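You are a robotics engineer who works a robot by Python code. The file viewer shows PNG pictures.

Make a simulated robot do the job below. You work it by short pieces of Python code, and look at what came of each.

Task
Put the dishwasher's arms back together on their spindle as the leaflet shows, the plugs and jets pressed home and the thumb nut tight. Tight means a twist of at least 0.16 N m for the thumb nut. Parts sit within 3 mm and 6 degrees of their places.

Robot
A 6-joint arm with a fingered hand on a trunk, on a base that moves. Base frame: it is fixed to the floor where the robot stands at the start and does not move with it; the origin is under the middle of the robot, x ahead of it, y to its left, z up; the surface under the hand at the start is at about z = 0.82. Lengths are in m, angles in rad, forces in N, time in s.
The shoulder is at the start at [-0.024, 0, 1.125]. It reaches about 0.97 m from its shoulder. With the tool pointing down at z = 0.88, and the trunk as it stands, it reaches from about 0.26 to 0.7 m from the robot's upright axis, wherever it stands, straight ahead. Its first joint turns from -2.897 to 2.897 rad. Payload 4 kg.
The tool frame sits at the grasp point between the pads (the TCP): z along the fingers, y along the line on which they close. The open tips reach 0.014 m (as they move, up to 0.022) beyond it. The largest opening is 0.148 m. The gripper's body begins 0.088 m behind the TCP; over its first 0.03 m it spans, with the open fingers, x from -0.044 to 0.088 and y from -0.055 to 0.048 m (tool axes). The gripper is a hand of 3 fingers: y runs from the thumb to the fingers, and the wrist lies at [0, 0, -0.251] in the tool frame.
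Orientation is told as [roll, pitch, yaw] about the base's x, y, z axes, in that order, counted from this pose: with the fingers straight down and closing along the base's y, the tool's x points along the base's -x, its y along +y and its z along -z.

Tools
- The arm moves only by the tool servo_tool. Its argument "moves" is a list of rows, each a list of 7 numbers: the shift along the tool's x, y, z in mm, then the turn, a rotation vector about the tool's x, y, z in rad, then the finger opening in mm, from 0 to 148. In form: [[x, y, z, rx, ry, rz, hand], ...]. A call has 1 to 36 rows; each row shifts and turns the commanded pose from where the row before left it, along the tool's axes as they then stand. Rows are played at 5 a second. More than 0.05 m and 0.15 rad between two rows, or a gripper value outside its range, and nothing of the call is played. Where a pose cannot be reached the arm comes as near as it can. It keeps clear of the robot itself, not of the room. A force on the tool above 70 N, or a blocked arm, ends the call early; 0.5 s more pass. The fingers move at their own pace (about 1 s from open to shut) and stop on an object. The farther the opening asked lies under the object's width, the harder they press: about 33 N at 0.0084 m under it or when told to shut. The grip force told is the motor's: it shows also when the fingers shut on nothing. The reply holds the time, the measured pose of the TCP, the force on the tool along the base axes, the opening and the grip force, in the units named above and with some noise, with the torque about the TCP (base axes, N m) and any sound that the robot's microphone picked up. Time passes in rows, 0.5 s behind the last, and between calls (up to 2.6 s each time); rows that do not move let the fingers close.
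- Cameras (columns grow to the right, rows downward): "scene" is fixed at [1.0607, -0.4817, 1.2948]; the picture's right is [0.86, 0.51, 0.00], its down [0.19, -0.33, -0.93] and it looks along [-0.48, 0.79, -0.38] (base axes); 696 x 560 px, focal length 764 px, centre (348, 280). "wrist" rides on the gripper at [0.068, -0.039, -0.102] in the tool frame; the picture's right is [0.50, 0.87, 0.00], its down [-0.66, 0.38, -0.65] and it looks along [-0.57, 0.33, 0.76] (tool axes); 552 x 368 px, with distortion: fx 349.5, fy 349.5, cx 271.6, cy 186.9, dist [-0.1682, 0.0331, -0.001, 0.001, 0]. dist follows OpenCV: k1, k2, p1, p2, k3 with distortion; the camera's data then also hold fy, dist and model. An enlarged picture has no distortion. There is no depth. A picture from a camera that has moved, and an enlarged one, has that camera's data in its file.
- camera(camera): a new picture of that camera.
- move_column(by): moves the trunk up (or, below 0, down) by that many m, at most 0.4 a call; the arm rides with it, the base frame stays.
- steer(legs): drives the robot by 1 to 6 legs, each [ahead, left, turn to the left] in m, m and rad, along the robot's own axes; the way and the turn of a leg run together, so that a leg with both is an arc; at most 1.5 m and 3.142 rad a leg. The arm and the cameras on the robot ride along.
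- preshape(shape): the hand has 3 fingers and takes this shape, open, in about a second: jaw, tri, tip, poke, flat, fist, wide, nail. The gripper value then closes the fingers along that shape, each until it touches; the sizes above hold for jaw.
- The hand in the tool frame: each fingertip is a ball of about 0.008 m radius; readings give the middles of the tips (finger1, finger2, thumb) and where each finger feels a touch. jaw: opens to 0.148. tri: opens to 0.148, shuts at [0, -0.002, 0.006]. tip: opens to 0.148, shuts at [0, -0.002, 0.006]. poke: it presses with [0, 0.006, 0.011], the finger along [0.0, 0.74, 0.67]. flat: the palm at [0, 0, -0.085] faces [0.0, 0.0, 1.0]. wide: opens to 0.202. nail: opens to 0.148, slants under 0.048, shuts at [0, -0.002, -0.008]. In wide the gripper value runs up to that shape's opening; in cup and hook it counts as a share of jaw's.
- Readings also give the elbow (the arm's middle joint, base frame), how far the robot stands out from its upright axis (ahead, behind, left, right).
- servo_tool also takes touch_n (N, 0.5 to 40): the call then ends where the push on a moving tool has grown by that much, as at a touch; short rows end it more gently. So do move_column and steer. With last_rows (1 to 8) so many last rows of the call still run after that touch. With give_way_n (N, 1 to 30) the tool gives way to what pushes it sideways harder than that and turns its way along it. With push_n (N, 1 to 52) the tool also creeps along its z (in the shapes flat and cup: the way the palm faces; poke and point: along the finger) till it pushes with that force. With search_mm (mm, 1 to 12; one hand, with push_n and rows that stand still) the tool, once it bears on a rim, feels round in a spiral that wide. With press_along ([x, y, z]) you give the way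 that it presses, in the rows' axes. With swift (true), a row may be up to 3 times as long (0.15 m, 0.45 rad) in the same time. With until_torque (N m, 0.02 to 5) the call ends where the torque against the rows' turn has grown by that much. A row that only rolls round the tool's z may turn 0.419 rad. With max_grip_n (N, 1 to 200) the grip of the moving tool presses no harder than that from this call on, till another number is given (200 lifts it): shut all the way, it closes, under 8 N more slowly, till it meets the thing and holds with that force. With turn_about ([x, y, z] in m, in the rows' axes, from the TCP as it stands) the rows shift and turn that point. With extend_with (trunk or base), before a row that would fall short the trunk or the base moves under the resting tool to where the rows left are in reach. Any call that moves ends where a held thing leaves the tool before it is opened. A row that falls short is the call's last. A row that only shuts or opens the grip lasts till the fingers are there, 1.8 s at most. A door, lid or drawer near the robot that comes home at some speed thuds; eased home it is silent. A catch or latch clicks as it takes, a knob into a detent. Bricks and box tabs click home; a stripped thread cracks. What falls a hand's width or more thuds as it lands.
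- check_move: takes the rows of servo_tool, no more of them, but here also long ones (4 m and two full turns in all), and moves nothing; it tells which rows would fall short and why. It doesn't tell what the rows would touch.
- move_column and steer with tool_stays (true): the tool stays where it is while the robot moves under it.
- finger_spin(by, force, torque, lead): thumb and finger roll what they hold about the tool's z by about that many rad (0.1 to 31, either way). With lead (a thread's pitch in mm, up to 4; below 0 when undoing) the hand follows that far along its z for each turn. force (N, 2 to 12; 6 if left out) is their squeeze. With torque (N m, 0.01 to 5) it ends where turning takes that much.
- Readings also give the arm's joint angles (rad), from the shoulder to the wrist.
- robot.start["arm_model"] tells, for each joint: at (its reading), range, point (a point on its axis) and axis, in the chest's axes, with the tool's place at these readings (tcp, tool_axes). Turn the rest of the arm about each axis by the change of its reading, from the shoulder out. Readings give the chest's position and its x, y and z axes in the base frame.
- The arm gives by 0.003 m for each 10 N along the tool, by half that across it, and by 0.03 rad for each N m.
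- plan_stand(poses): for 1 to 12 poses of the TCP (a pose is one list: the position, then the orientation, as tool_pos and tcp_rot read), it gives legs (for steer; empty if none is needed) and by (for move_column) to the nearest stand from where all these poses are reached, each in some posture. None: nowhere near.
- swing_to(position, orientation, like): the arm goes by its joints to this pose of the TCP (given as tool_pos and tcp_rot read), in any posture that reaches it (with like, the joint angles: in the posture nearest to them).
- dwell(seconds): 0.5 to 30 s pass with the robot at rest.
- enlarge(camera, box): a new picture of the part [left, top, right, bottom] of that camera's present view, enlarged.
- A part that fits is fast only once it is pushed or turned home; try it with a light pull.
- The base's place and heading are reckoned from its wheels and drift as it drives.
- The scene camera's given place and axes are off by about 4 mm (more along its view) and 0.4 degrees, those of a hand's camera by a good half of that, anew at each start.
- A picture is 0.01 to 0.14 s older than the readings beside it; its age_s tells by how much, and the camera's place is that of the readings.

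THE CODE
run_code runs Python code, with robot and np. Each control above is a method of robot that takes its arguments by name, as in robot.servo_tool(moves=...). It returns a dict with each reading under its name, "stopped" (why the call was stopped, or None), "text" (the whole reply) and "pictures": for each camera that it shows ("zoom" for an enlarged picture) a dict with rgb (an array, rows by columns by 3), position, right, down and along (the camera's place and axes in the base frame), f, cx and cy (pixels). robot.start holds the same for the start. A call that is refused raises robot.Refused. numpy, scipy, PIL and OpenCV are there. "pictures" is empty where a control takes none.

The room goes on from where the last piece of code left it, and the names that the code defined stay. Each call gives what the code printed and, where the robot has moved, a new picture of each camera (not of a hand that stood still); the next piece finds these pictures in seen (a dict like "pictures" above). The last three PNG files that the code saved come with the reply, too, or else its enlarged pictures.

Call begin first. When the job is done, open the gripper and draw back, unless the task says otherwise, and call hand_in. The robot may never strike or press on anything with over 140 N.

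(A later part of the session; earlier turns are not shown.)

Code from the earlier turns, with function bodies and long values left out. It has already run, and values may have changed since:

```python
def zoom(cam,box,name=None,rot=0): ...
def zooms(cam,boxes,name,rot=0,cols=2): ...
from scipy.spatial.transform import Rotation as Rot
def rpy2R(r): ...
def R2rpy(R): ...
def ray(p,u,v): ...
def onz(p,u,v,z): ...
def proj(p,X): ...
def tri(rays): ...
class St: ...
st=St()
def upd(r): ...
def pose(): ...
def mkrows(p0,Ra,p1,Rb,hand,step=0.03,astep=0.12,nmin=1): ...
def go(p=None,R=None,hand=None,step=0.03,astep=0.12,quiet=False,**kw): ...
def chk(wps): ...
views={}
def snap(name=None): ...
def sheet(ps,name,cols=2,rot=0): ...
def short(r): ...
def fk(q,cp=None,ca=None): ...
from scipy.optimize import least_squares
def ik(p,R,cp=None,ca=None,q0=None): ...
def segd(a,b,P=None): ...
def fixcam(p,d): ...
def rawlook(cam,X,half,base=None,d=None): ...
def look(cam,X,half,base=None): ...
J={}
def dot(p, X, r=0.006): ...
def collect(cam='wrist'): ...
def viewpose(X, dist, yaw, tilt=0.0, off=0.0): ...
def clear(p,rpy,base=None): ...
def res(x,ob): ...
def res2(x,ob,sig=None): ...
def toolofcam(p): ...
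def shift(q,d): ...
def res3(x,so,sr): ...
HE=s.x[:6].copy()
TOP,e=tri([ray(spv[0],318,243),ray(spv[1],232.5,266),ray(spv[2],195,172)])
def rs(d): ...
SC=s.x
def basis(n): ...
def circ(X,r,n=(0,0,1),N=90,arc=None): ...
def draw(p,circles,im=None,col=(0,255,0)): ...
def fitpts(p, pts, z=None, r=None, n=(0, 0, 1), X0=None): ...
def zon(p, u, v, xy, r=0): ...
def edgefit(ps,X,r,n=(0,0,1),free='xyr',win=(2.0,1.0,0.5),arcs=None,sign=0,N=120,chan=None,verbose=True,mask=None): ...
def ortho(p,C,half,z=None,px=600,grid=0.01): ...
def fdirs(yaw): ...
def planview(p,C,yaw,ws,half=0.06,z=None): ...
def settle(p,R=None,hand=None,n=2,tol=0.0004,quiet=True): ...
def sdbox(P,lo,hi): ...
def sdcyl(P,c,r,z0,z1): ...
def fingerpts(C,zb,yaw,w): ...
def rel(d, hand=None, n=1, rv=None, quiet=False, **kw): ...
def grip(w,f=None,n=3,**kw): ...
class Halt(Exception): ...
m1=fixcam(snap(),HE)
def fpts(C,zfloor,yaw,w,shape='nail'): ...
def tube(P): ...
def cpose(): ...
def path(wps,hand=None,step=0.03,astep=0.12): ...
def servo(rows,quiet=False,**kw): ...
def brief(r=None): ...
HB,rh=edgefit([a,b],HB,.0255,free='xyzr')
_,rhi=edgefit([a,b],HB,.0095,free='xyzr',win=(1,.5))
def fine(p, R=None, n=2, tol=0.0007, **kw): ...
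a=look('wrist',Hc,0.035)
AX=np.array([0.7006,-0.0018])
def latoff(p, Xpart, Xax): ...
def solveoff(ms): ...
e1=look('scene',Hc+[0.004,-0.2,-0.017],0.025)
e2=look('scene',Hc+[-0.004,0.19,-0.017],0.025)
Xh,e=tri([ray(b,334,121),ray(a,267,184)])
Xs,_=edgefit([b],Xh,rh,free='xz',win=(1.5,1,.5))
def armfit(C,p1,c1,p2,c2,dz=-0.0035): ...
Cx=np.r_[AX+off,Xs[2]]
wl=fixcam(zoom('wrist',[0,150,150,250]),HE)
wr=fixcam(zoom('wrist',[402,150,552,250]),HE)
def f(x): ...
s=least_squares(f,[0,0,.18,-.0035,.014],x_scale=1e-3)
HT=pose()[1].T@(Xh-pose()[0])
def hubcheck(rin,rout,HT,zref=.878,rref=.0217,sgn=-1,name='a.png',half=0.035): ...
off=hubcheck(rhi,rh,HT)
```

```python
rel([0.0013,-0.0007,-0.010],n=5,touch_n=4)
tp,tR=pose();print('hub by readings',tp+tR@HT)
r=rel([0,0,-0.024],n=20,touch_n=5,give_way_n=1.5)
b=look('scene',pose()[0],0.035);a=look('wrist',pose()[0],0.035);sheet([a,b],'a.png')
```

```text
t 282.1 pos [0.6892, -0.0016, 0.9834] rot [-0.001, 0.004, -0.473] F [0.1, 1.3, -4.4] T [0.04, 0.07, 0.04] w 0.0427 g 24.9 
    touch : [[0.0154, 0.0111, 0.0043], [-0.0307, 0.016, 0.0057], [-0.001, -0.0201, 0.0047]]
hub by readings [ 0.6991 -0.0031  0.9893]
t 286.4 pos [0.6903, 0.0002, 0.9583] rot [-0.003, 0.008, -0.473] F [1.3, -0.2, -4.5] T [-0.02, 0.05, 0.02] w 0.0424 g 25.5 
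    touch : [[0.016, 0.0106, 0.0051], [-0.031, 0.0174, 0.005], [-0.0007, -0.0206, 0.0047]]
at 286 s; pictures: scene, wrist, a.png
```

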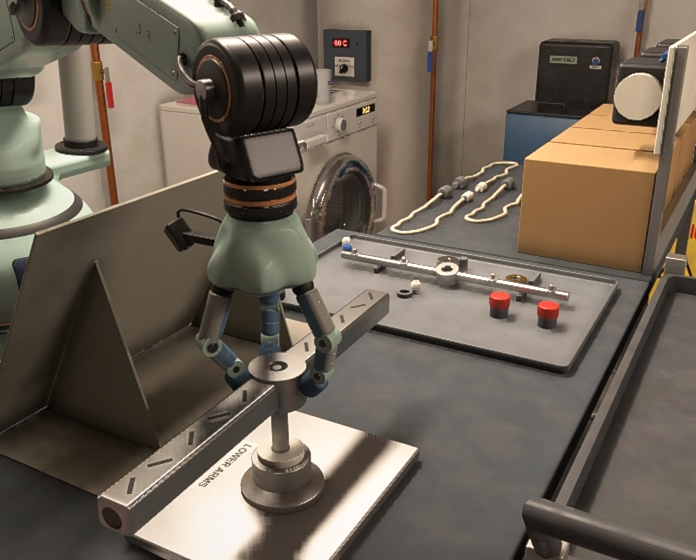

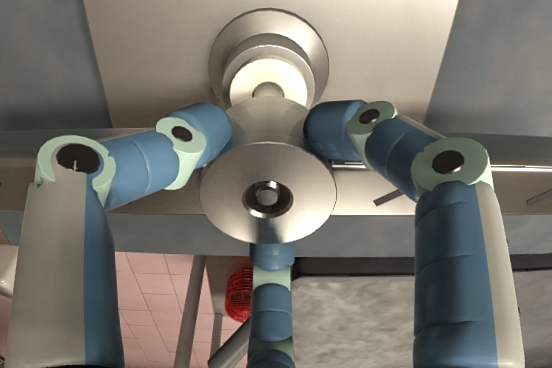

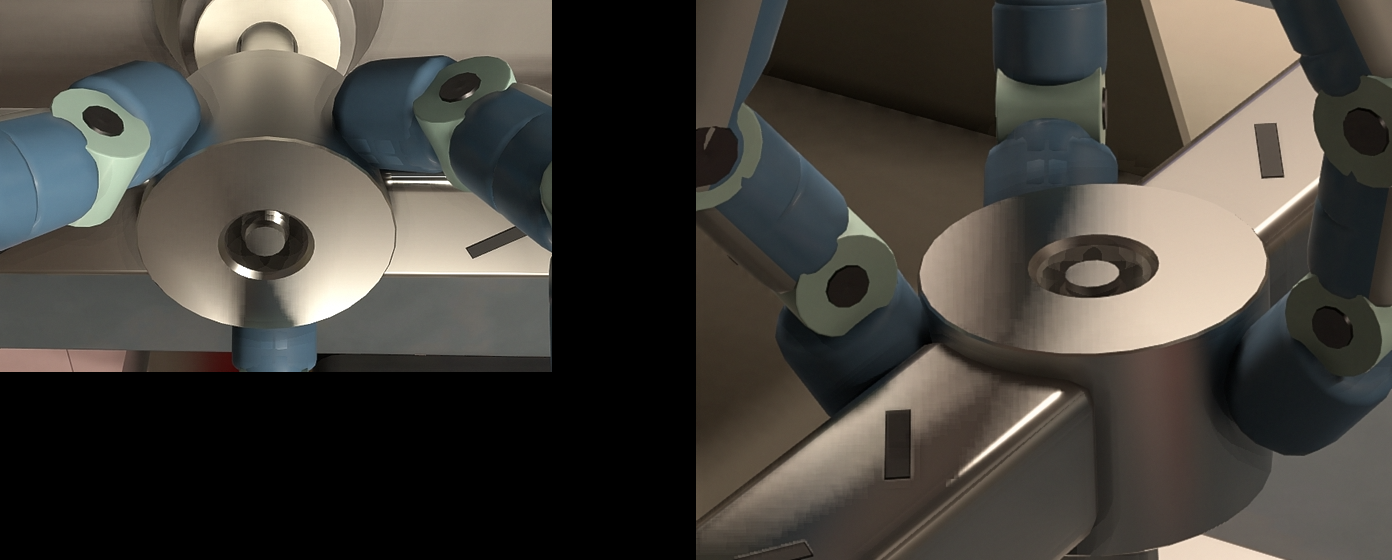

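```python
r=rel([0,0,-0.046],n=20,touch_n=6,give_way_n=1.5)
r=rel([0,0,-0.012],n=12,touch_n=5,give_way_n=1.5)
print(pose()[0]+pose()[1]@HT)
```

```text
t 290.7 pos [0.6905, -0.0002, 0.9119] rot [-0.003, 0.008, -0.473] F [0.8, 0.8, -4.6] T [-0.01, 0.07, -0.01] w 0.0424 g 24.5 
    touch : [[0.0155, 0.0093, 0.0047], [-0.0304, 0.0178, 0.0045], [-0.0012, -0.02, 0.005]]
t 293.2 pos [0.6903, -0.0007, 0.907] rot [0.002, 0.002, -0.475] F [0.9, -0.4, -1.3] T [0.04, -0.06, 0.03] w 0.0424 g 25.1 STOP stopped in row 10: the force on the tool changed by as much as was asked; the commanded pose now lies on the row's line, as far along as the tool got
    touch : [[0.0162, 0.0087, 0.0048], [-0.0309, 0.0181, 0.0051], [-0.0013, -0.0199, 0.0055]]
[ 0.7002 -0.0022  0.9129]
at 293 s; pictures: scene, wrist
```

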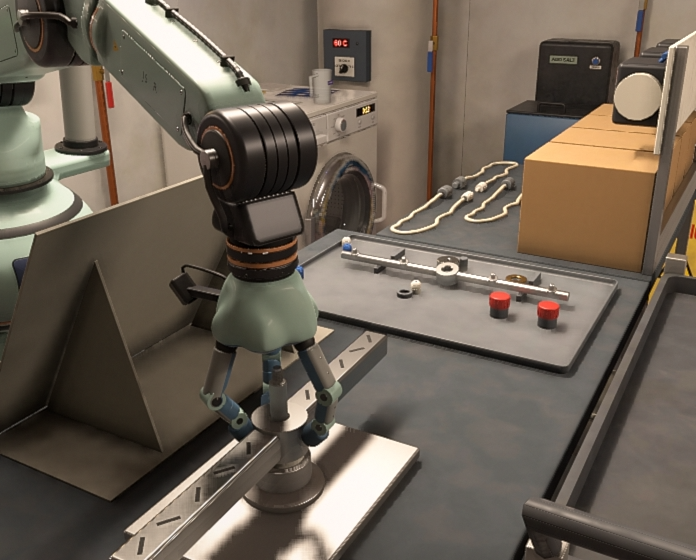

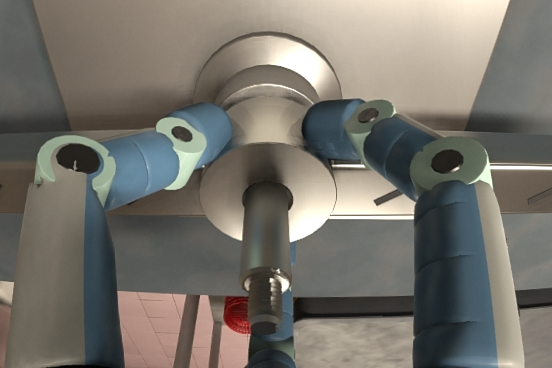

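```python
grip(90,n=5,quiet=True)
rel([0,0,0.10],n=6,quiet=True)
go([0.70,0.05,1.05],[0,0,-0.9],hand=148,quiet=True);go([0.70,0.06,1.05],[0,0,-2.09]);upd(robot.dwell(seconds=.5))
Wf=fixcam(snap(),HE)
a=look('wrist',[0.704,-0.205,0.895],0.03);a2=look('wrist',[0.70,-0.06,0.88],0.10)
b=look('scene',[*AX,.9],0.04)
sheet([a,a2,b],'a.png')
```

```text
t 300.4 pos [0.6998, 0.0618, 1.0489] rot [-0.002, -0.005, -2.09] F [0.1, -0.9, 0.1] T [0.0, 0.03, 0.01] w 0.1472 g 0.0
at 301 s; pictures: scene, wrist, a.png
```

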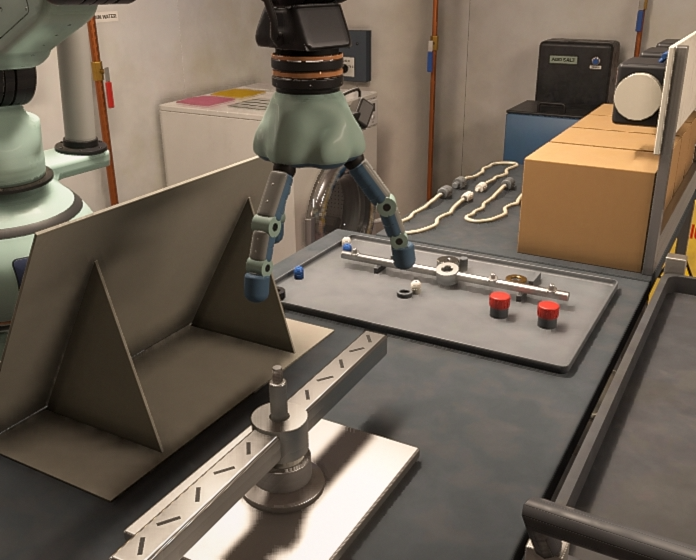

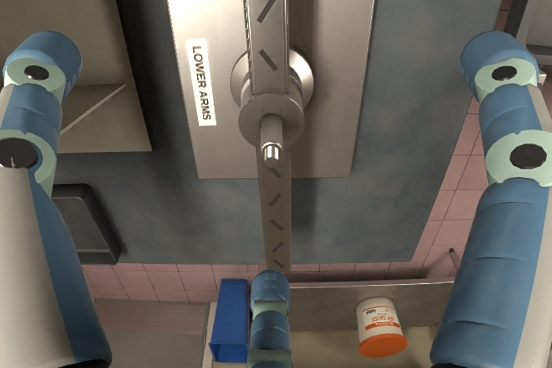

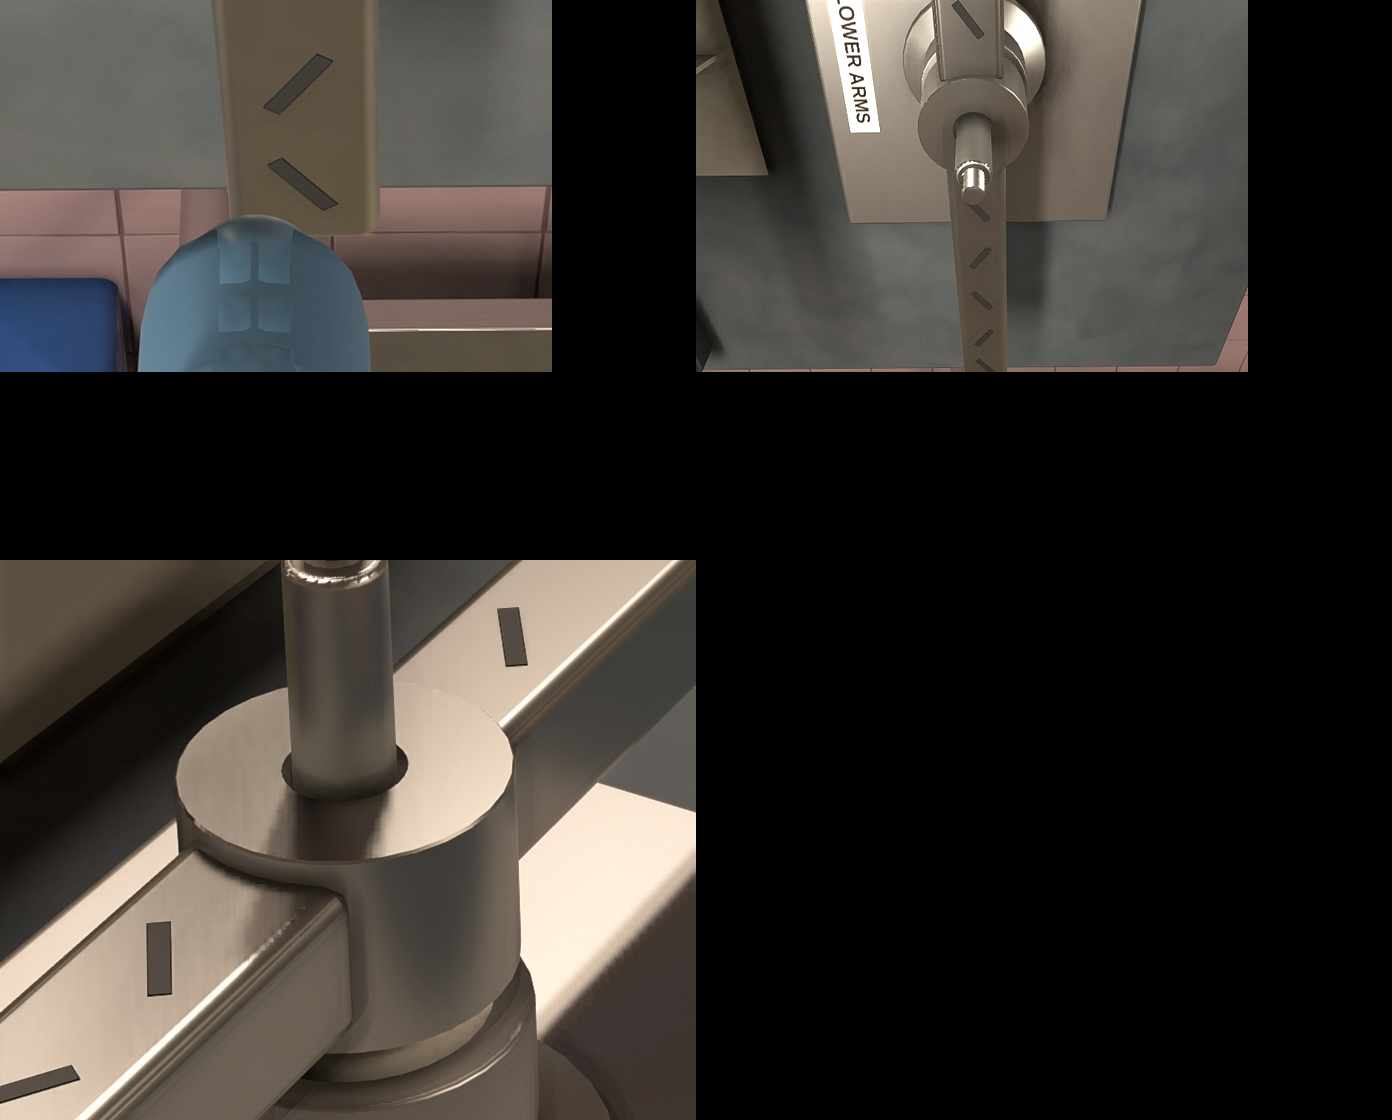

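```python
Xh,_=edgefit([b],[*AX,.913],rh,free='xz')
s1=onz(a,302.5,184,.909);s0=onz(a2,272,20,.909);print(s1,s0,'arm heading',np.arctan2(s1[0]-s0[0],s0[1]-s1[1]),'end',onz(a,303,233,.908))
P=[onz(a2,*c,.8335) for c in[(110,2),(154,222),(412,220),(444,2)]];print(P)
print('plate',np.arctan2(P[1][0]-P[0][0],P[0][1]-P[1][1]),np.arctan2(P[2][0]-P[3][0],P[3][1]-P[2][1]),np.arctan2(P[2][1]-P[1][1],P[2][0]-P[1][0]))
Sf=fixcam(robot.camera(camera='scene')['pictures']['scene'],SC)
PL=[onz(Sf,499.5,296,.858),onz(Sf,548.5,305.5,.858)];print(PL)
pb=[look('scene',P-[0,0,.012],0.02) for P in PL]
sheet(pb,'a.png')
```

```text
circle [ 0.701  -0.0018  0.913 ] r 25.64 mm inl 59 / 120
[ 0.7092 -0.1869  0.909 ] [0.6979 0.0489 0.909 ] arm heading 0.047941630568778 end [ 0.7096 -0.2043  0.908 ]
[array([0.6103, 0.0298, 0.8335]), array([ 0.6136, -0.1225,  0.8335]), array([ 0.7951, -0.1193,  0.8335]), array([0.789 , 0.0309, 0.8335])]
plate 0.02179606197720519 0.040914088872973514 0.017760044612853017
[array([0.7375, 0.4811, 0.858 ]), array([0.8075, 0.4829, 0.858 ])]
at 301 s; pictures: a.png
```

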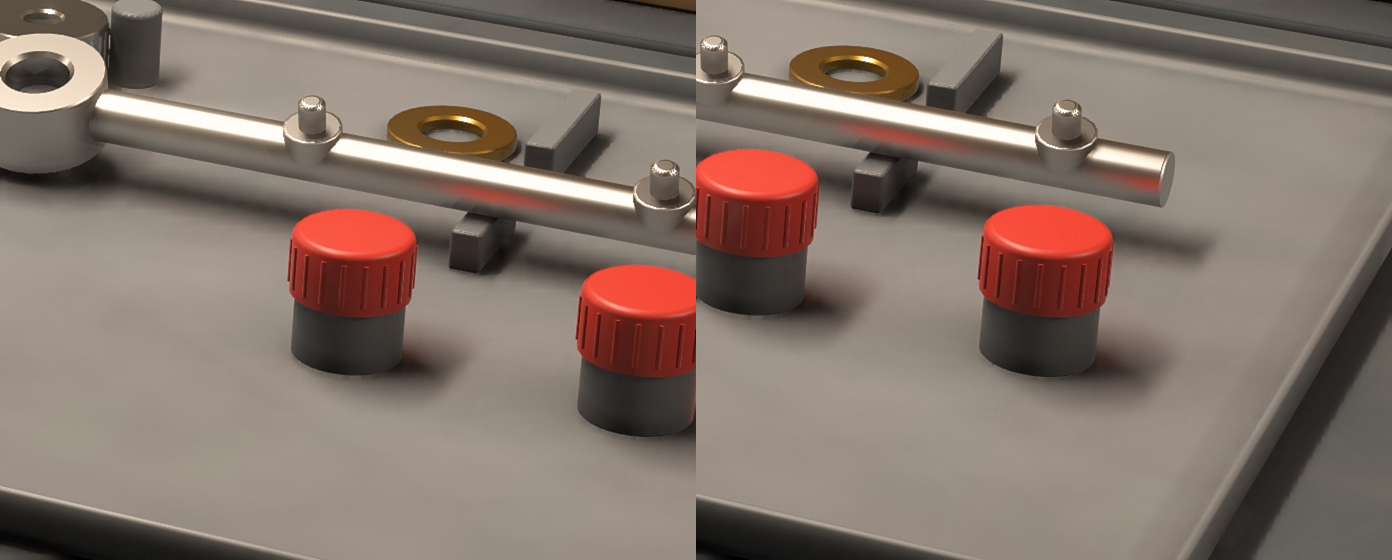

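```python
W1=fixcam(views['c1'],HE);print('table edge',onz(W1,441,20,.819),onz(W1,408,286,.819),onz(m1,480,30,.819),onz(m1,452,330,.819))
def toolR(z,e):
    # tool z and the direction in which the camera stands
    z=np.array(z,float);z/=np.linalg.norm(z);e=np.array(e,float);e-=z*(e@z);e/=np.linalg.norm(e);f=np.cross(z,e)
    c,s=np.cos(np.pi/6),np.sin(np.pi/6);return np.stack([c*e+s*f,-s*e+c*f,z],1)
print(R2rpy(toolR([0,0,-1],[-1,0,0])))
t=np.radians(13)
Rpick=toolR([np.sin(t),0,-np.cos(t)],[-1,0,0]);RinsP=toolR([0,-np.cos(t),-np.sin(t)],[0,0,1]);RinsM=toolR([0,np.cos(t),-np.sin(t)],[0,0,1])
def clear2(p,R,base,q0):
    cp=np.array([base[0]-0.040,base[1],1.1638]);q,e,pts=ik(np.array(p,float),R,cp,q0=q0)
    print(np.array(p),'err %.4f'%e,'q',q.round(2),'forearm %.3f hand %.3f'%(segd(pts[3],pts[5]),segd(pts[5],np.array(p))),'wrist',pts[5]);return q
for base in([0.034,0.46],[0.05,0.46]):
    clear2([0.7375,0.481,0.853],Rpick,base,[0,1,0,.8,0,1.4,-1]);clear2([0.8075,0.483,0.853],Rpick,base,[0,1,0,.8,0,1.4,-1]);clear2([0.8075,0.483,0.89],Rpick,base,[0,1,0,.8,0,1.4,-1])
    for y in(0.27,0.21): clear2([0.69,y,0.896],RinsP,base,[0,1,0,.8,1.3,1.4,-1])
for base in([0.05,-0.3],[0.05,-0.4]):
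    for y in(-0.27,-0.21): clear2([0.71,y,0.896],RinsM,base,[0,1,0,.8,-1.3,1.4,-1])
```

```text
table edge [0.3298 0.4511 0.819 ] [0.3215 0.7173 0.819 ] [0.3279 0.4371 0.819 ] [0.3113 0.7243 0.819 ]
[ 0.      0.     -0.5236]
[0.7375 0.481  0.853 ] err 0.0000 q [-0.04  1.08  0.    1.05 -0.02  0.7  -1.  ] forearm 0.178 hand 0.229 wrist [0.681  0.481  1.0973]
[0.8075 0.483  0.853 ] err 0.0050 q [-0.04  1.47  0.    0.21 -0.01  1.14 -1.01] forearm 0.151 hand 0.281 wrist [0.7446 0.4828 1.097 ]
[0.8075 0.483  0.89  ] err 0.0032 q [-0.04  1.42  0.    0.21 -0.01  1.19 -1.01] forearm 0.158 hand 0.287 wrist [0.7469 0.4829 1.134 ]
[0.69  0.27  0.896] err 0.0000 q [-0.08  1.44  0.    0.73 -1.35  1.49 -1.94] forearm 0.170 hand 0.239 wrist [0.69   0.5143 0.9524]
[0.69  0.21  0.896] err 0.0000 q [ 0.    1.43  0.    0.75 -1.4   1.42 -1.94] forearm 0.128 hand 0.232 wrist [0.69   0.4543 0.9524]
[0.7375 0.481  0.853 ] err 0.0000 q [-0.04  1.03  0.    1.16 -0.02  0.64 -1.  ] forearm 0.182 hand 0.229 wrist [0.681  0.481  1.0973]
[0.8075 0.483  0.853 ] err 0.0000 q [-0.04  1.32  0.    0.54 -0.01  0.98 -1.01] forearm 0.164 hand 0.286 wrist [0.751  0.483  1.0973]
[0.8075 0.483  0.89  ] err 0.0000 q [-0.04  1.25  0.    0.57 -0.01  1.01 -1.01] forearm 0.179 hand 0.290 wrist [0.751  0.483  1.1343]
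[0.69  0.27  0.896] err 0.0000 q [-0.09  1.38  0.    0.87 -1.36  1.48 -1.86] forearm 0.170 hand 0.239 wrist [0.69   0.5143 0.9524]
[0.69  0.21  0.896] err 0.0000 q [ 0.    1.37  0.    0.89 -1.41  1.41 -1.86] forearm 0.128 hand 0.232 wrist [0.69   0.4543 0.9524]
[ 0.71  -0.27   0.896] err 0.0077 q [0.3  1.68 0.   0.21 1.26 1.75 0.06] forearm 0.339 hand 0.315 wrist [ 0.7008 -0.5122  0.9555]
[ 0.71  -0.21   0.896] err 0.0000 q [ 0.22  1.57  0.    0.45  1.28  1.65 -0.05] forearm 0.310 hand 0.284 wrist [ 0.71   -0.4543  0.9524]
[ 0.71  -0.27   0.896] err 0.0000 q [ 0.16  1.5   0.    0.59  1.3   1.58 -0.1 ] forearm 0.386 hand 0.315 wrist [ 0.71   -0.5143  0.9524]
[ 0.71  -0.21   0.896] err 0.0000 q [ 0.07  1.46  0.    0.68  1.35  1.5  -0.13] forearm 0.349 hand 0.284 wrist [ 0.71   -0.4543  0.9524]
at 301 s; pictures: none, as the robot has not moved
```

```python
st.T=np.zeros(3) # odometry -> world: dx, dy, dtheta (about the point TP)
TP=np.array([0.6,0.3,0.])
def Tm(T=None):
    T=st.T if T is None else T
    M=Rot.from_rotvec([0,0,T[2]]).as_matrix();return M,TP+[T[0],T[1],0]-M@TP
def pose():
    M,t=Tm();return M@np.array(st.r['tool_pos'])+t,M@rpy2R(st.r['tcp_rot'])
def wfix(p,T=None):
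    q=fixcam(p,HE);M,t=Tm(T);q['position']=M@q['position']+t
    for k in('right','down','along'): q[k]=M@q[k]
    return q
def cfix(cam,p): return wfix(p) if cam=='wrist' else fixcam(p,SC)
def rawlook(cam,X,half,base=None):
    base=base or robot.camera(camera=cam)['pictures'][cam]
    b=cfix(cam,base)
    u,v=proj(b,X);H,Wd=base['rgb'].shape[:2]
    dist=np.linalg.norm(np.array(X)-b['position'])
    hv=min(H/2,max(half*b['f']/dist,H/12));hu=hv*Wd/H
    if not(-5<u<Wd+5 and -5<v<H+5) or (np.array(X)-b['position'])@b['along']<0.03: return None
    u=np.clip(u,hu,Wd-hu);v=np.clip(v,hv,H-hv)
    return zoom(cam,[max(0,round(u-hu)),max(0,round(v-hv)),min(Wd,round(u+hu)),min(H,round(v+hv))])
def look(cam,X,half,base=None):
    p=rawlook(cam,X,half,base)
    return None if p is None else cfix(cam,p)
def full(cam='wrist'): return cfix(cam,robot.camera(camera=cam)['pictures'][cam])
def drive(legs,**kw):
    r=upd(robot.steer(legs=legs,**kw));st.cmd=None;brief();print('base',r['robot x, y, heading'])
    if r['stopped']: raise Halt(r['stopped'])
def brief(r=None):
    r=r or st.r;p,R=pose()
    print('t',r.get('clock'),'pos',p,'rot',R2rpy(R).round(3),'F',r.get('mean force',r['wrist_force']),'T',r['wrist_torque'],'w',r['width'],'g',r['gripper_force'],'STOP '+r['stopped'][:260] if r['stopped'] else '')
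    known={'stopped','mean force', 'text', 'clock', 'tool_pos', 'tcp_rot', 'wrist_force', 'wrist_torque', 'width', 'gripper_force', 'shape', 'fingertips', 'joint angles', 'elbow', "joints allow a turn about the tool's z of", 'trunk travel left (down, up)', 'robot x, y, heading', 'stands out', 'chest position', 'chest axes', 'pictures'}
    for k in r:
        if k not in known and not k.startswith('stopped'): print('   ',k,':',r[k])
go([0.68,0.10,1.08],[0,0,-0.52],quiet=True)
drive([[0.008,0.235,0.004]])
```

```text
t 307.1 pos [0.6897 0.3321 1.0798] rot [ 0.002 -0.001 -0.512] F [-0.6, 0.2, -0.5] T [0.02, -0.02, -0.06] w 0.1472 g 0.1 
base [0.044, 0.4539, 0.001]
at 307 s; pictures: scene, wrist
```

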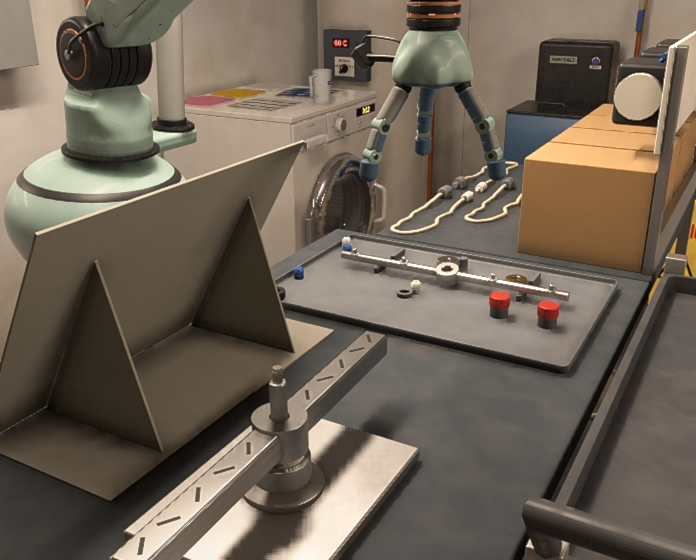

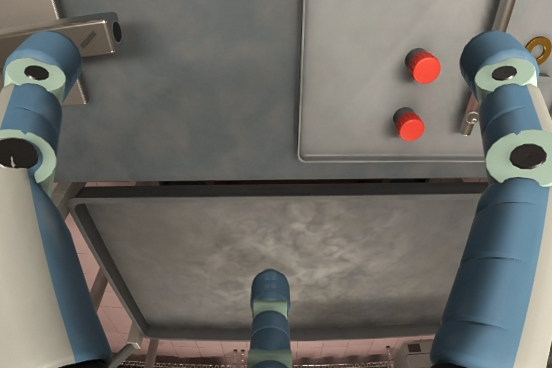

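```python
def reloc(ob):
    def f(T):
        o=[]
        for p,X,c in ob:
            q=wfix(p,T);o+=list((proj(q,X)-c)/q['f']*np.linalg.norm(X-q['position'])*1000)
        return np.r_[o,(T[2]-st.T[2])/0.01*0.5]
    s=least_squares(f,st.T.copy(),x_scale=1e-3,loss='soft_l1');st.T=s.x;st.cmd=None;print('T',s.x*1000,'res',s.fun.round(2))
def jetobs(names,r=0.012):
    base=snap();ob=[]
    for n in names:
        p=rawlook('wrist',J[n],0.02,base)
        if p is None: continue
        c=dot(wfix(p),J[n],r)
        if c is not None: ob.append((p,J[n],c))
        else: print('no dot',n)
    return ob
go([0.69,0.20,1.06],[0,0,-1.9],quiet=True);upd(robot.dwell(seconds=.5))
pt=rawlook('wrist',TOP,0.012);Xt,_=edgefit([wfix(pt)],TOP,.004,free='xy',win=(4,2,.6))
ob=[(pt,TOP,proj(wfix(pt),Xt))];im=draw(wfix(pt),[(Xt,.004)])
servo(path([([0.68,0.42,1.06],[0,0,-0.5]),([0.5,0.52,1.0],[0,0,1.05])]),quiet=True);upd(robot.dwell(seconds=.5))
ob+=jetobs(['b1','b2','w2']);reloc(ob)
sheet([im],'a.png')
```

```text
circle [ 0.7005 -0.001   0.9633] r 4.00 mm inl 34 / 120
T [ 0.0445 -1.3729  1.404 ] res [-0.03 -0.22  0.03 -0.06 -0.08 -0.1   0.07]
at 316 s; pictures: scene, wrist, a.png
```

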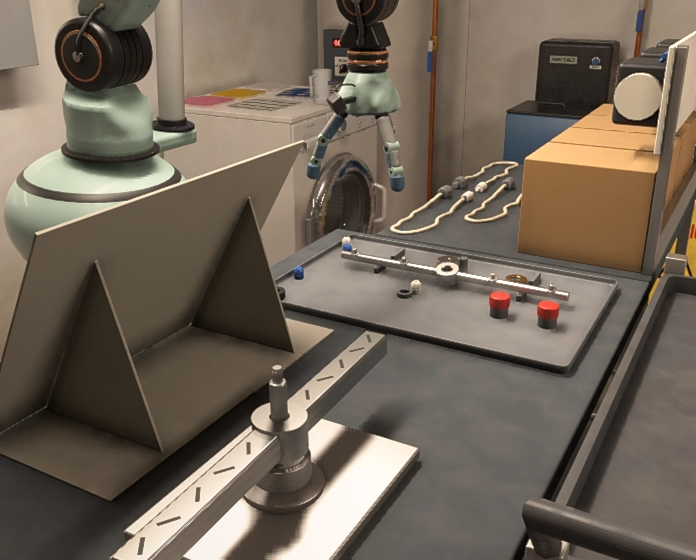

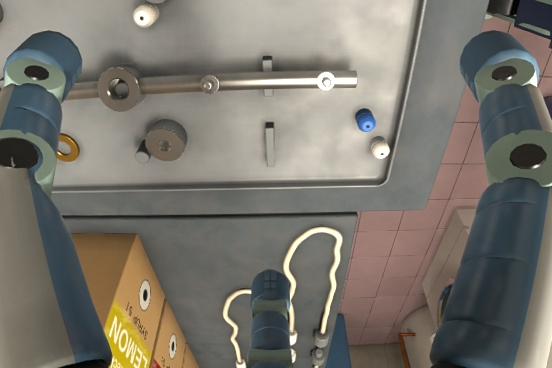

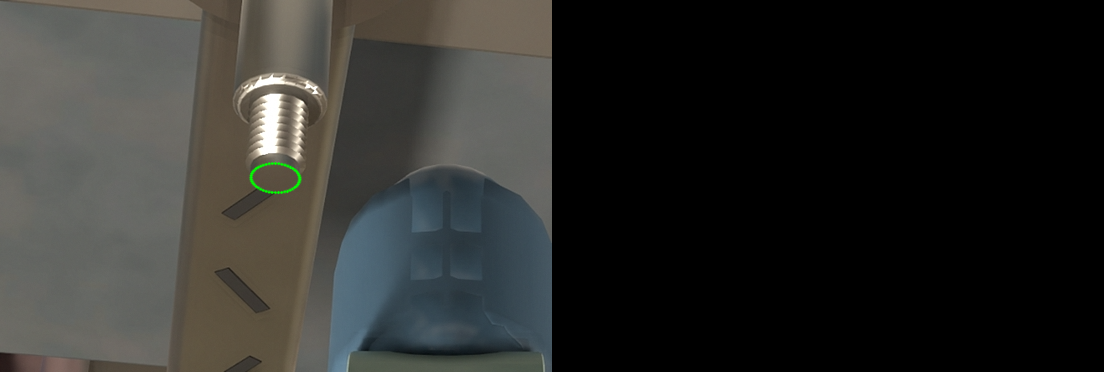

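```python
go([0.66,0.49,0.98],[0,0,0.2],hand=70,quiet=True)
go([0.722,0.481,0.92],Rpick);upd(robot.dwell(seconds=.5))
red=lambda im:np.clip(im[...,0]-im[...,1],0,255)
pw=[look('wrist',P,0.025) for P in PL];pb=[look('scene',P-[0,0,.012],0.02) for P in PL]
sheet(pw+pb,'a.png')
```

```text
t 320.3 pos [0.7208 0.4827 0.92  ] rot [ 0.116 -0.189 -0.531] F [-0.4, -0.8, 0.6] T [0.02, -0.03, -0.02] w 0.0695 g 0.1
at 321 s; pictures: scene, wrist, a.png
```

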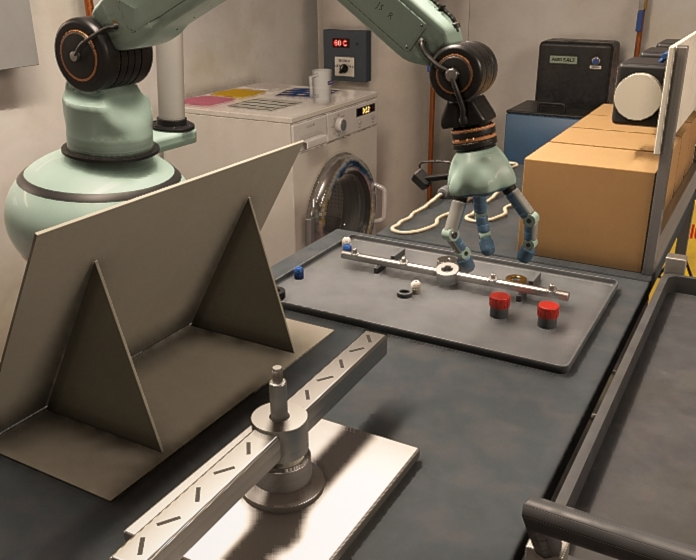

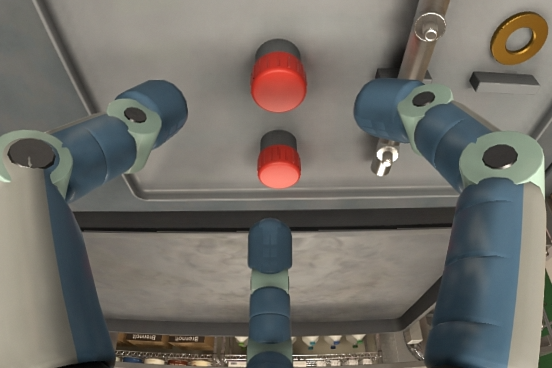

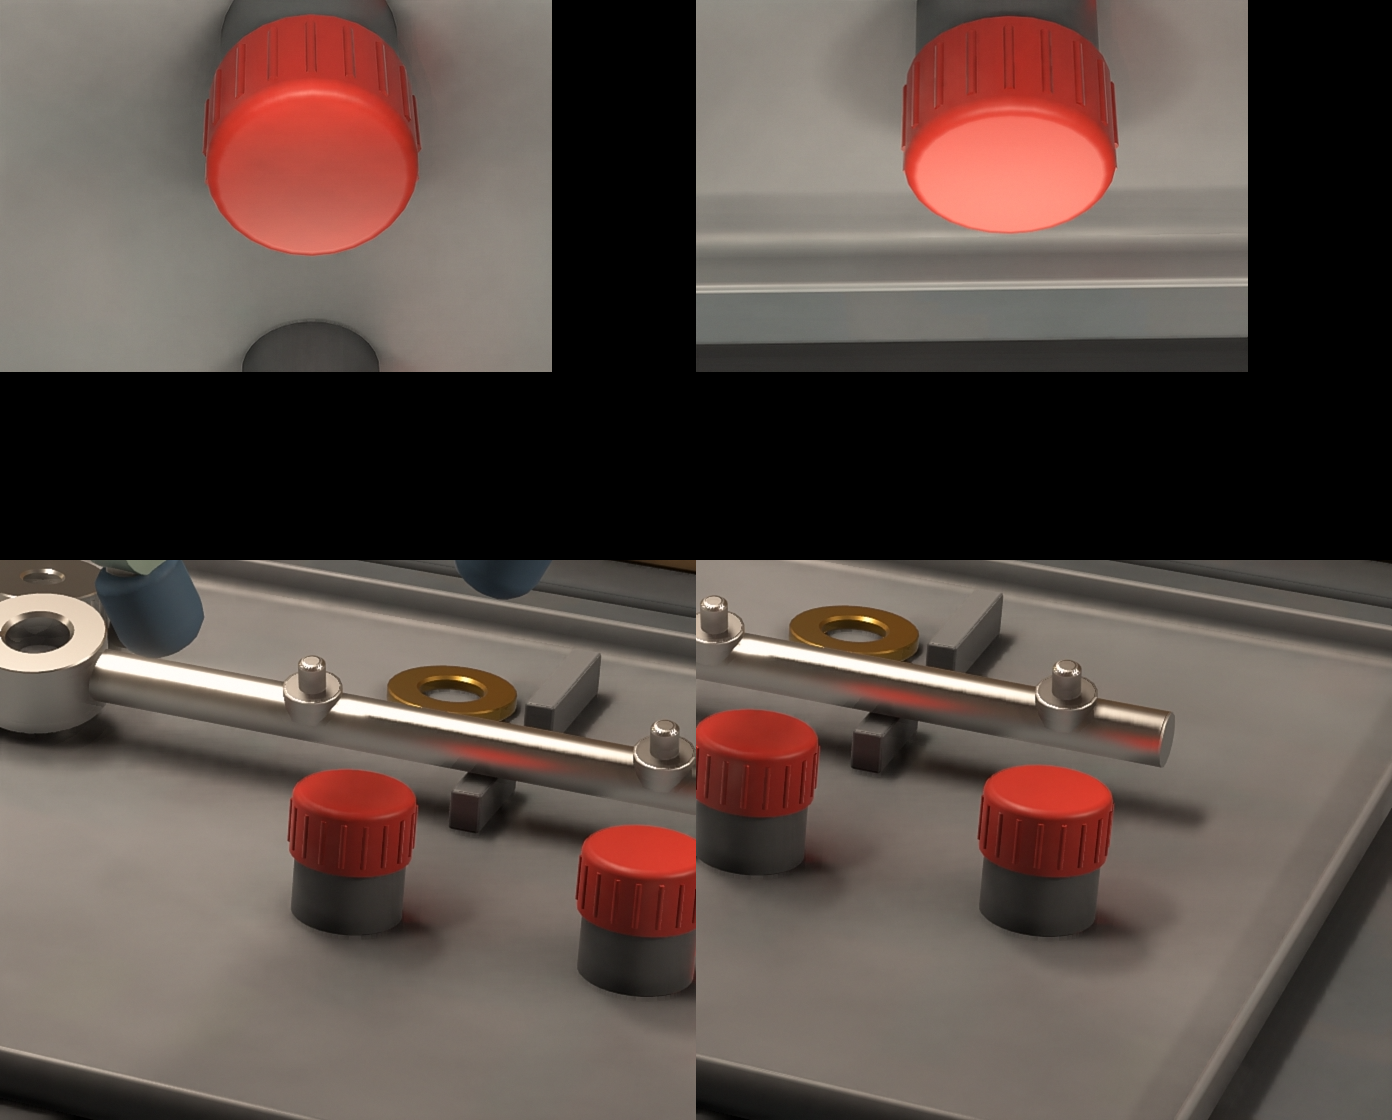

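```python
PL=[]
for k,(cw,cs) in enumerate((((312,171),(354,232)),((313,172),(352,227)))):
    X,e=tri([ray(pw[k],*cw),ray(pb[k],*cs)]);PL.append(X);print(X,e,'head bottom',zon(pb[k],351,317,X,.0145),'cup bottom',zon(pb[k],348,375,X,.013))
print('radius',np.linalg.norm(onz(pw[0],207,165,PL[0][2]-.002)-onz(pw[0],417,165,PL[0][2]-.002))/2)
def plugtcp(X): return X-[0,0,0.0085]-Rpick[:,2]*0.006
G=plugtcp(PL[0]);print(G)
go(G+[0,0,0.035],Rpick,hand=50,step=0.015,quiet=True);fine(G+[0,0,0.025],Rpick)
r=rel(G-pose()[0],n=8,touch_n=3)
a=look('wrist',PL[0],0.035);b=look('scene',PL[0],0.03);sheet([a,b],'a.png')
```

```text
[0.7359 0.4863 0.8561] [0.58, 0.58] head bottom 0.8408799128635779 cup bottom 0.8251068088168987
[0.8062 0.4878 0.8569] [0.25, 0.25] head bottom 0.8409795875854177 cup bottom 0.8256151128183118
radius 0.014368736236031354
[0.7346 0.4863 0.8535]
t 323.4 pos [0.7347 0.4854 0.8782] rot [ 0.11  -0.199 -0.539] F [0.2, 1.0, -0.2] T [0.01, -0.03, 0.02] w 0.0491 g 0.0 
t 325.5 pos [0.7344 0.4863 0.8521] rot [ 0.11  -0.199 -0.539] F [0.6, 0.0, -0.1] T [-0.01, 0.03, 0.01] w 0.0491 g 0.0
at 326 s; pictures: scene, wrist, a.png
```

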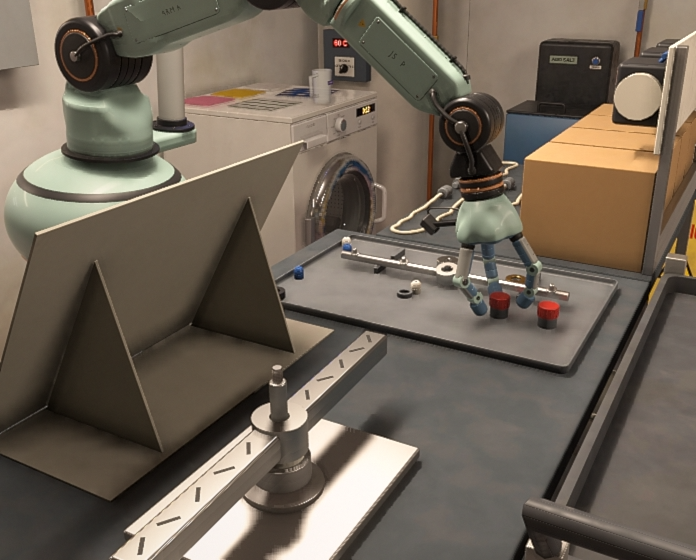

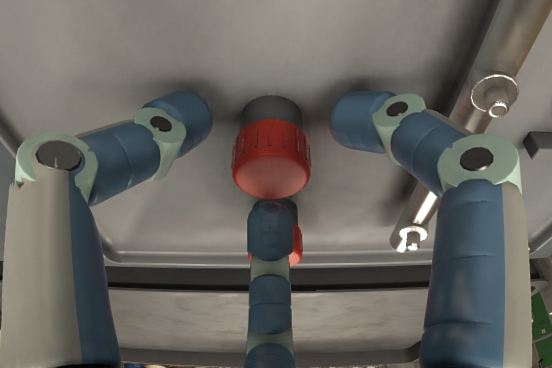

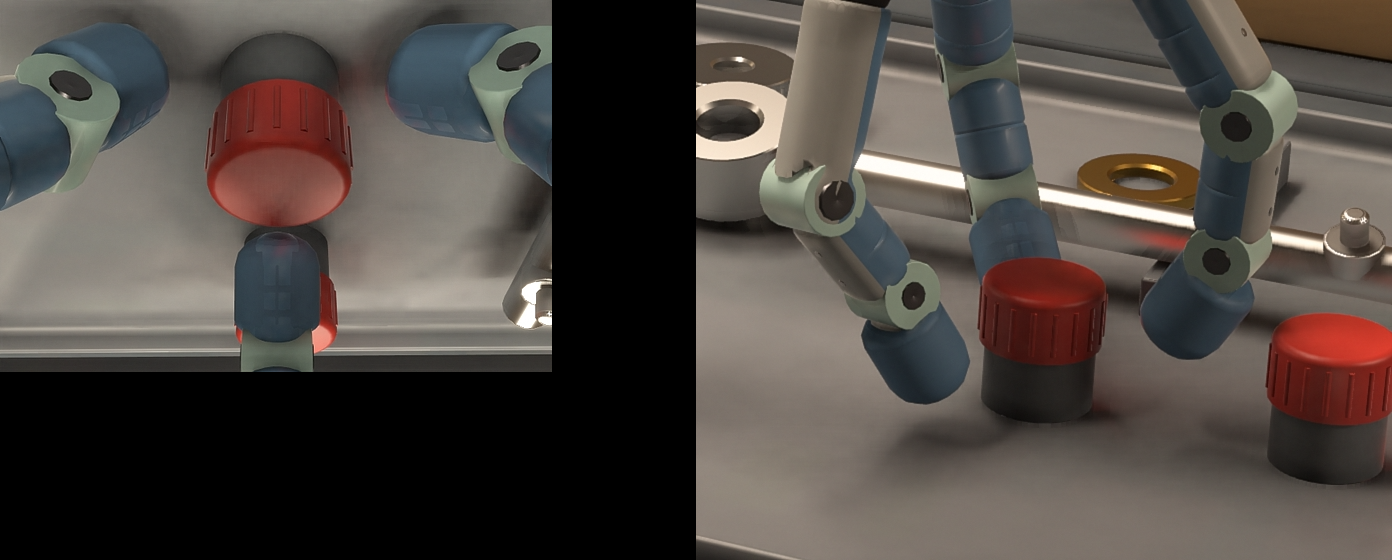

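```python
rel([0,0,0.0012],quiet=True)
r=grip(0,7,n=8);r=grip(0,18,n=3)
Rg=pose()[1].copy();pg=pose()[0].copy()
a0=look('wrist',PL[0],0.03)
r=rel([0,0,0.03],n=12,touch_n=8)
a1=look('wrist',PL[0]+[0,0,.03],0.03);b1=look('scene',PL[0]+[0,0,.02],0.02)
upd(robot.dwell(seconds=5));brief()
a2=look('wrist',PL[0]+[0,0,.03],0.03);b2=look('scene',PL[0]+[0,0,.02],0.02)
sheet([a0,a2,b1,b2],'a.png')
```

```text
t 328.8 pos [0.7349 0.4862 0.854 ] rot [ 0.109 -0.199 -0.539] F [-0.13, -0.08, -0.02] T [0.01, 0.01, -0.01] w 0.0234 g 7.6 
    touch : [[0.0142, 0.0079, 0.0062], [-0.0121, 0.0071, 0.0041], [0.0014, -0.0125, 0.0061]]
t 329.5 pos [0.7348 0.4862 0.854 ] rot [ 0.109 -0.199 -0.539] F [-0.71, -0.99, -0.2] T [-0.01, 0.02, -0.01] w 0.0243 g 17.8 
    touch : [[0.0145, 0.0082, 0.0063], [-0.0126, 0.008, 0.0034], [0.0012, -0.0126, 0.0057]]
t 332.3 pos [0.7351 0.4874 0.8842] rot [ 0.111 -0.199 -0.539] F [0.4, 0.8, -0.7] T [-0.01, 0.0, 0.02] w 0.0243 g 18.0 
    touch : [[0.0141, 0.0086, 0.0061], [-0.0123, 0.0082, 0.0039], [0.0017, -0.013, 0.0064]]
t 337.3 pos [0.7352 0.4874 0.8839] rot [ 0.111 -0.199 -0.539] F [-0.07, 0.0, -0.17] T [0.0, -0.04, 0.01] w 0.0241 g 17.2 
    touch : [[0.0146, 0.0081, 0.0057], [-0.0117, 0.0079, 0.0041], [-0.0001, -0.0127, 0.0046]]
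at 337 s; pictures: scene, wrist, a.png
```

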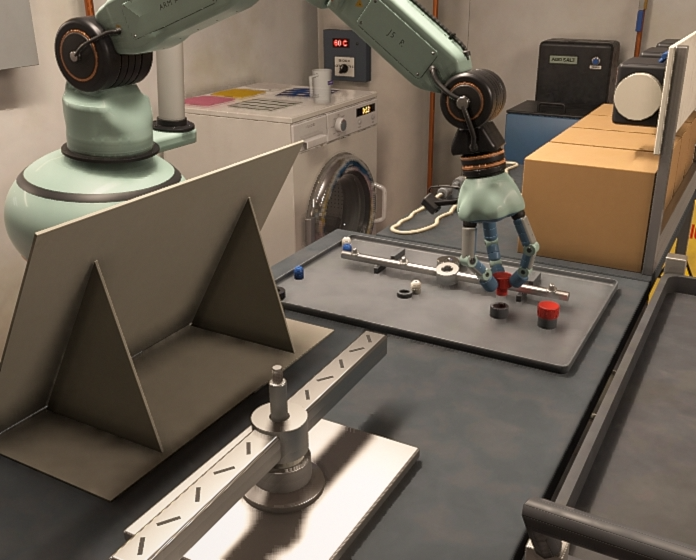

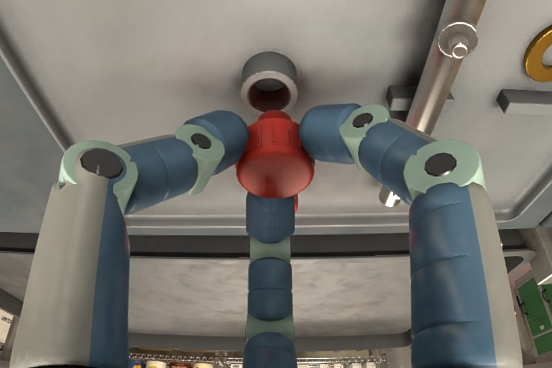

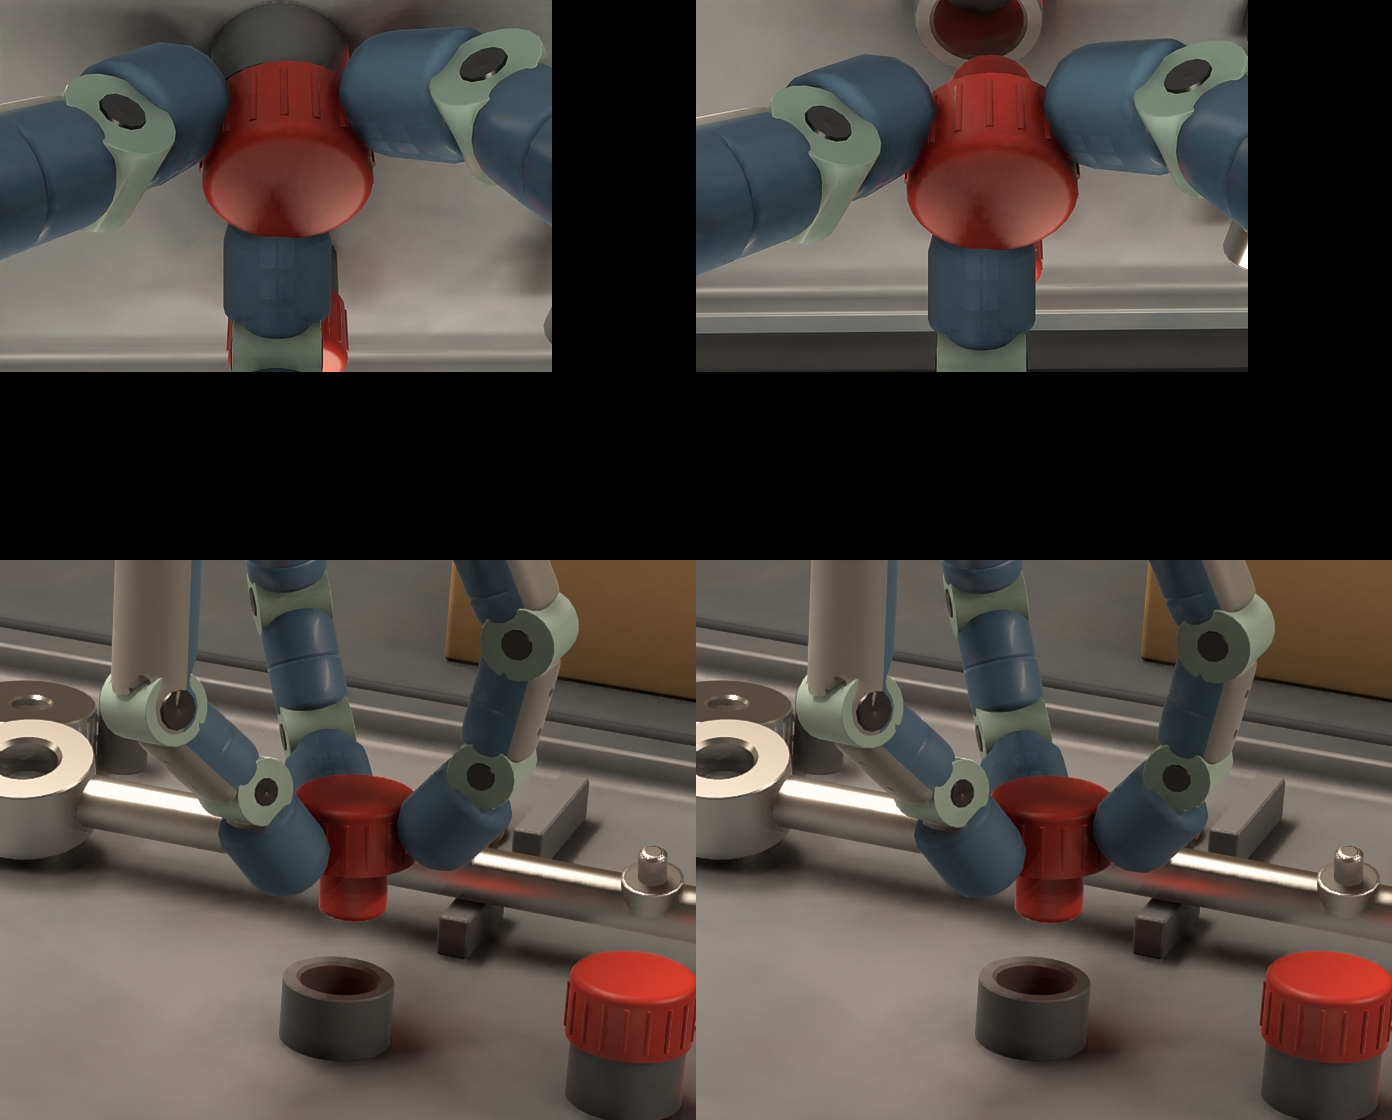

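```python
hd=0.048
def Rins(sgn,hd,t=np.radians(11.5)):
    s=-sgn*np.array([-np.sin(hd),np.cos(hd),0]);return toolR(s*np.cos(t)-np.array([0,0,np.sin(t)]),[0,0,1])
Rmid=Rot.from_rotvec([0,0,np.pi/2]).as_matrix()@Rpick
wps=[([0.725,0.48,0.93],None),([0.70,0.42,0.95],Rmid),([0.688,0.30,0.92],Rins(1,hd))]
print(robot.check_move(moves=path(wps,step=0.1,astep=0.25))['text'])
```

```text
every row is in reach
fingertips at the last pose, as now bent (base frame): [[0.67, 0.295, 0.927], [0.688, 0.302, 0.897], [0.704, 0.297, 0.925]]
at 337 s; pictures: scene, wrist
```

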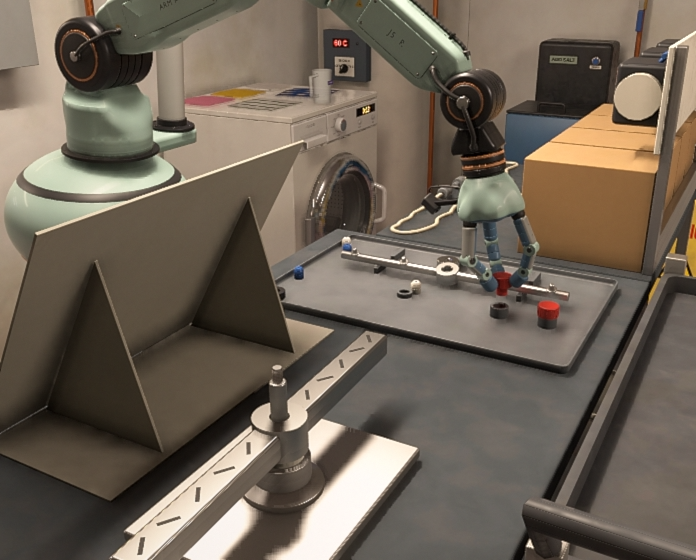

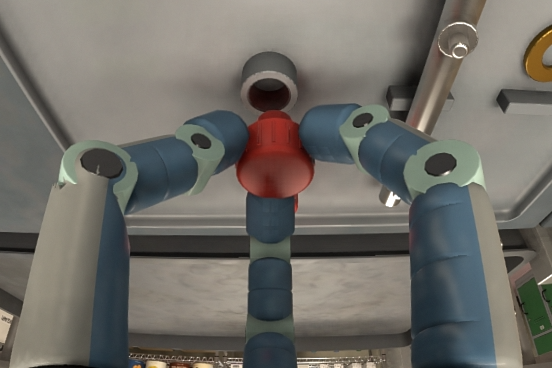

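```python
PT=Rg.T@(PL[0]-pg);PA=Rg.T@np.array([0,0,-1.]);print(PT,PA)
servo(path(wps,step=0.02,astep=0.1))
go([0.6885,0.265,0.90],Rins(1,hd),step=0.01);upd(robot.dwell(seconds=.5));print(st.r['joint angles'])
E1=np.r_[AX+0.205*np.array([-np.sin(hd),np.cos(hd)]),0.896]
tp,tR=pose()
a=look('wrist',tp+tR@PT+[0,-0.015,0],0.022);ah=look('wrist',E1,0.02);b=look('scene',(tp+E1)/2,0.03)
sheet([a,ah,b],'a.png')
```

```text
[-0.0013  0.0009 -0.0018] [ 0.1977 -0.1066  0.9744]
t 344.8 pos [0.6885 0.3019 0.919 ] rot [-1.179  1.015  0.388] F [0.2, 0.5, -0.5] T [-0.02, -0.04, -0.03] w 0.0242 g 18.2 
    touch : [[0.0136, 0.0074, 0.0056], [-0.012, 0.0067, 0.0045], [0.0, -0.012, 0.0061]]
t 346.3 pos [0.6886 0.2658 0.8972] rot [-1.181  1.017  0.388] F [-0.4, -0.6, 0.1] T [-0.02, -0.01, 0.02] w 0.0242 g 18.1 
    touch : [[0.0137, 0.0076, 0.0059], [-0.013, 0.0081, 0.005], [0.0013, -0.0116, 0.0059]]
[-0.089, 1.372, 0.0, 0.906, -1.405, 1.459, -1.834]
at 347 s; pictures: scene, wrist, a.png
```

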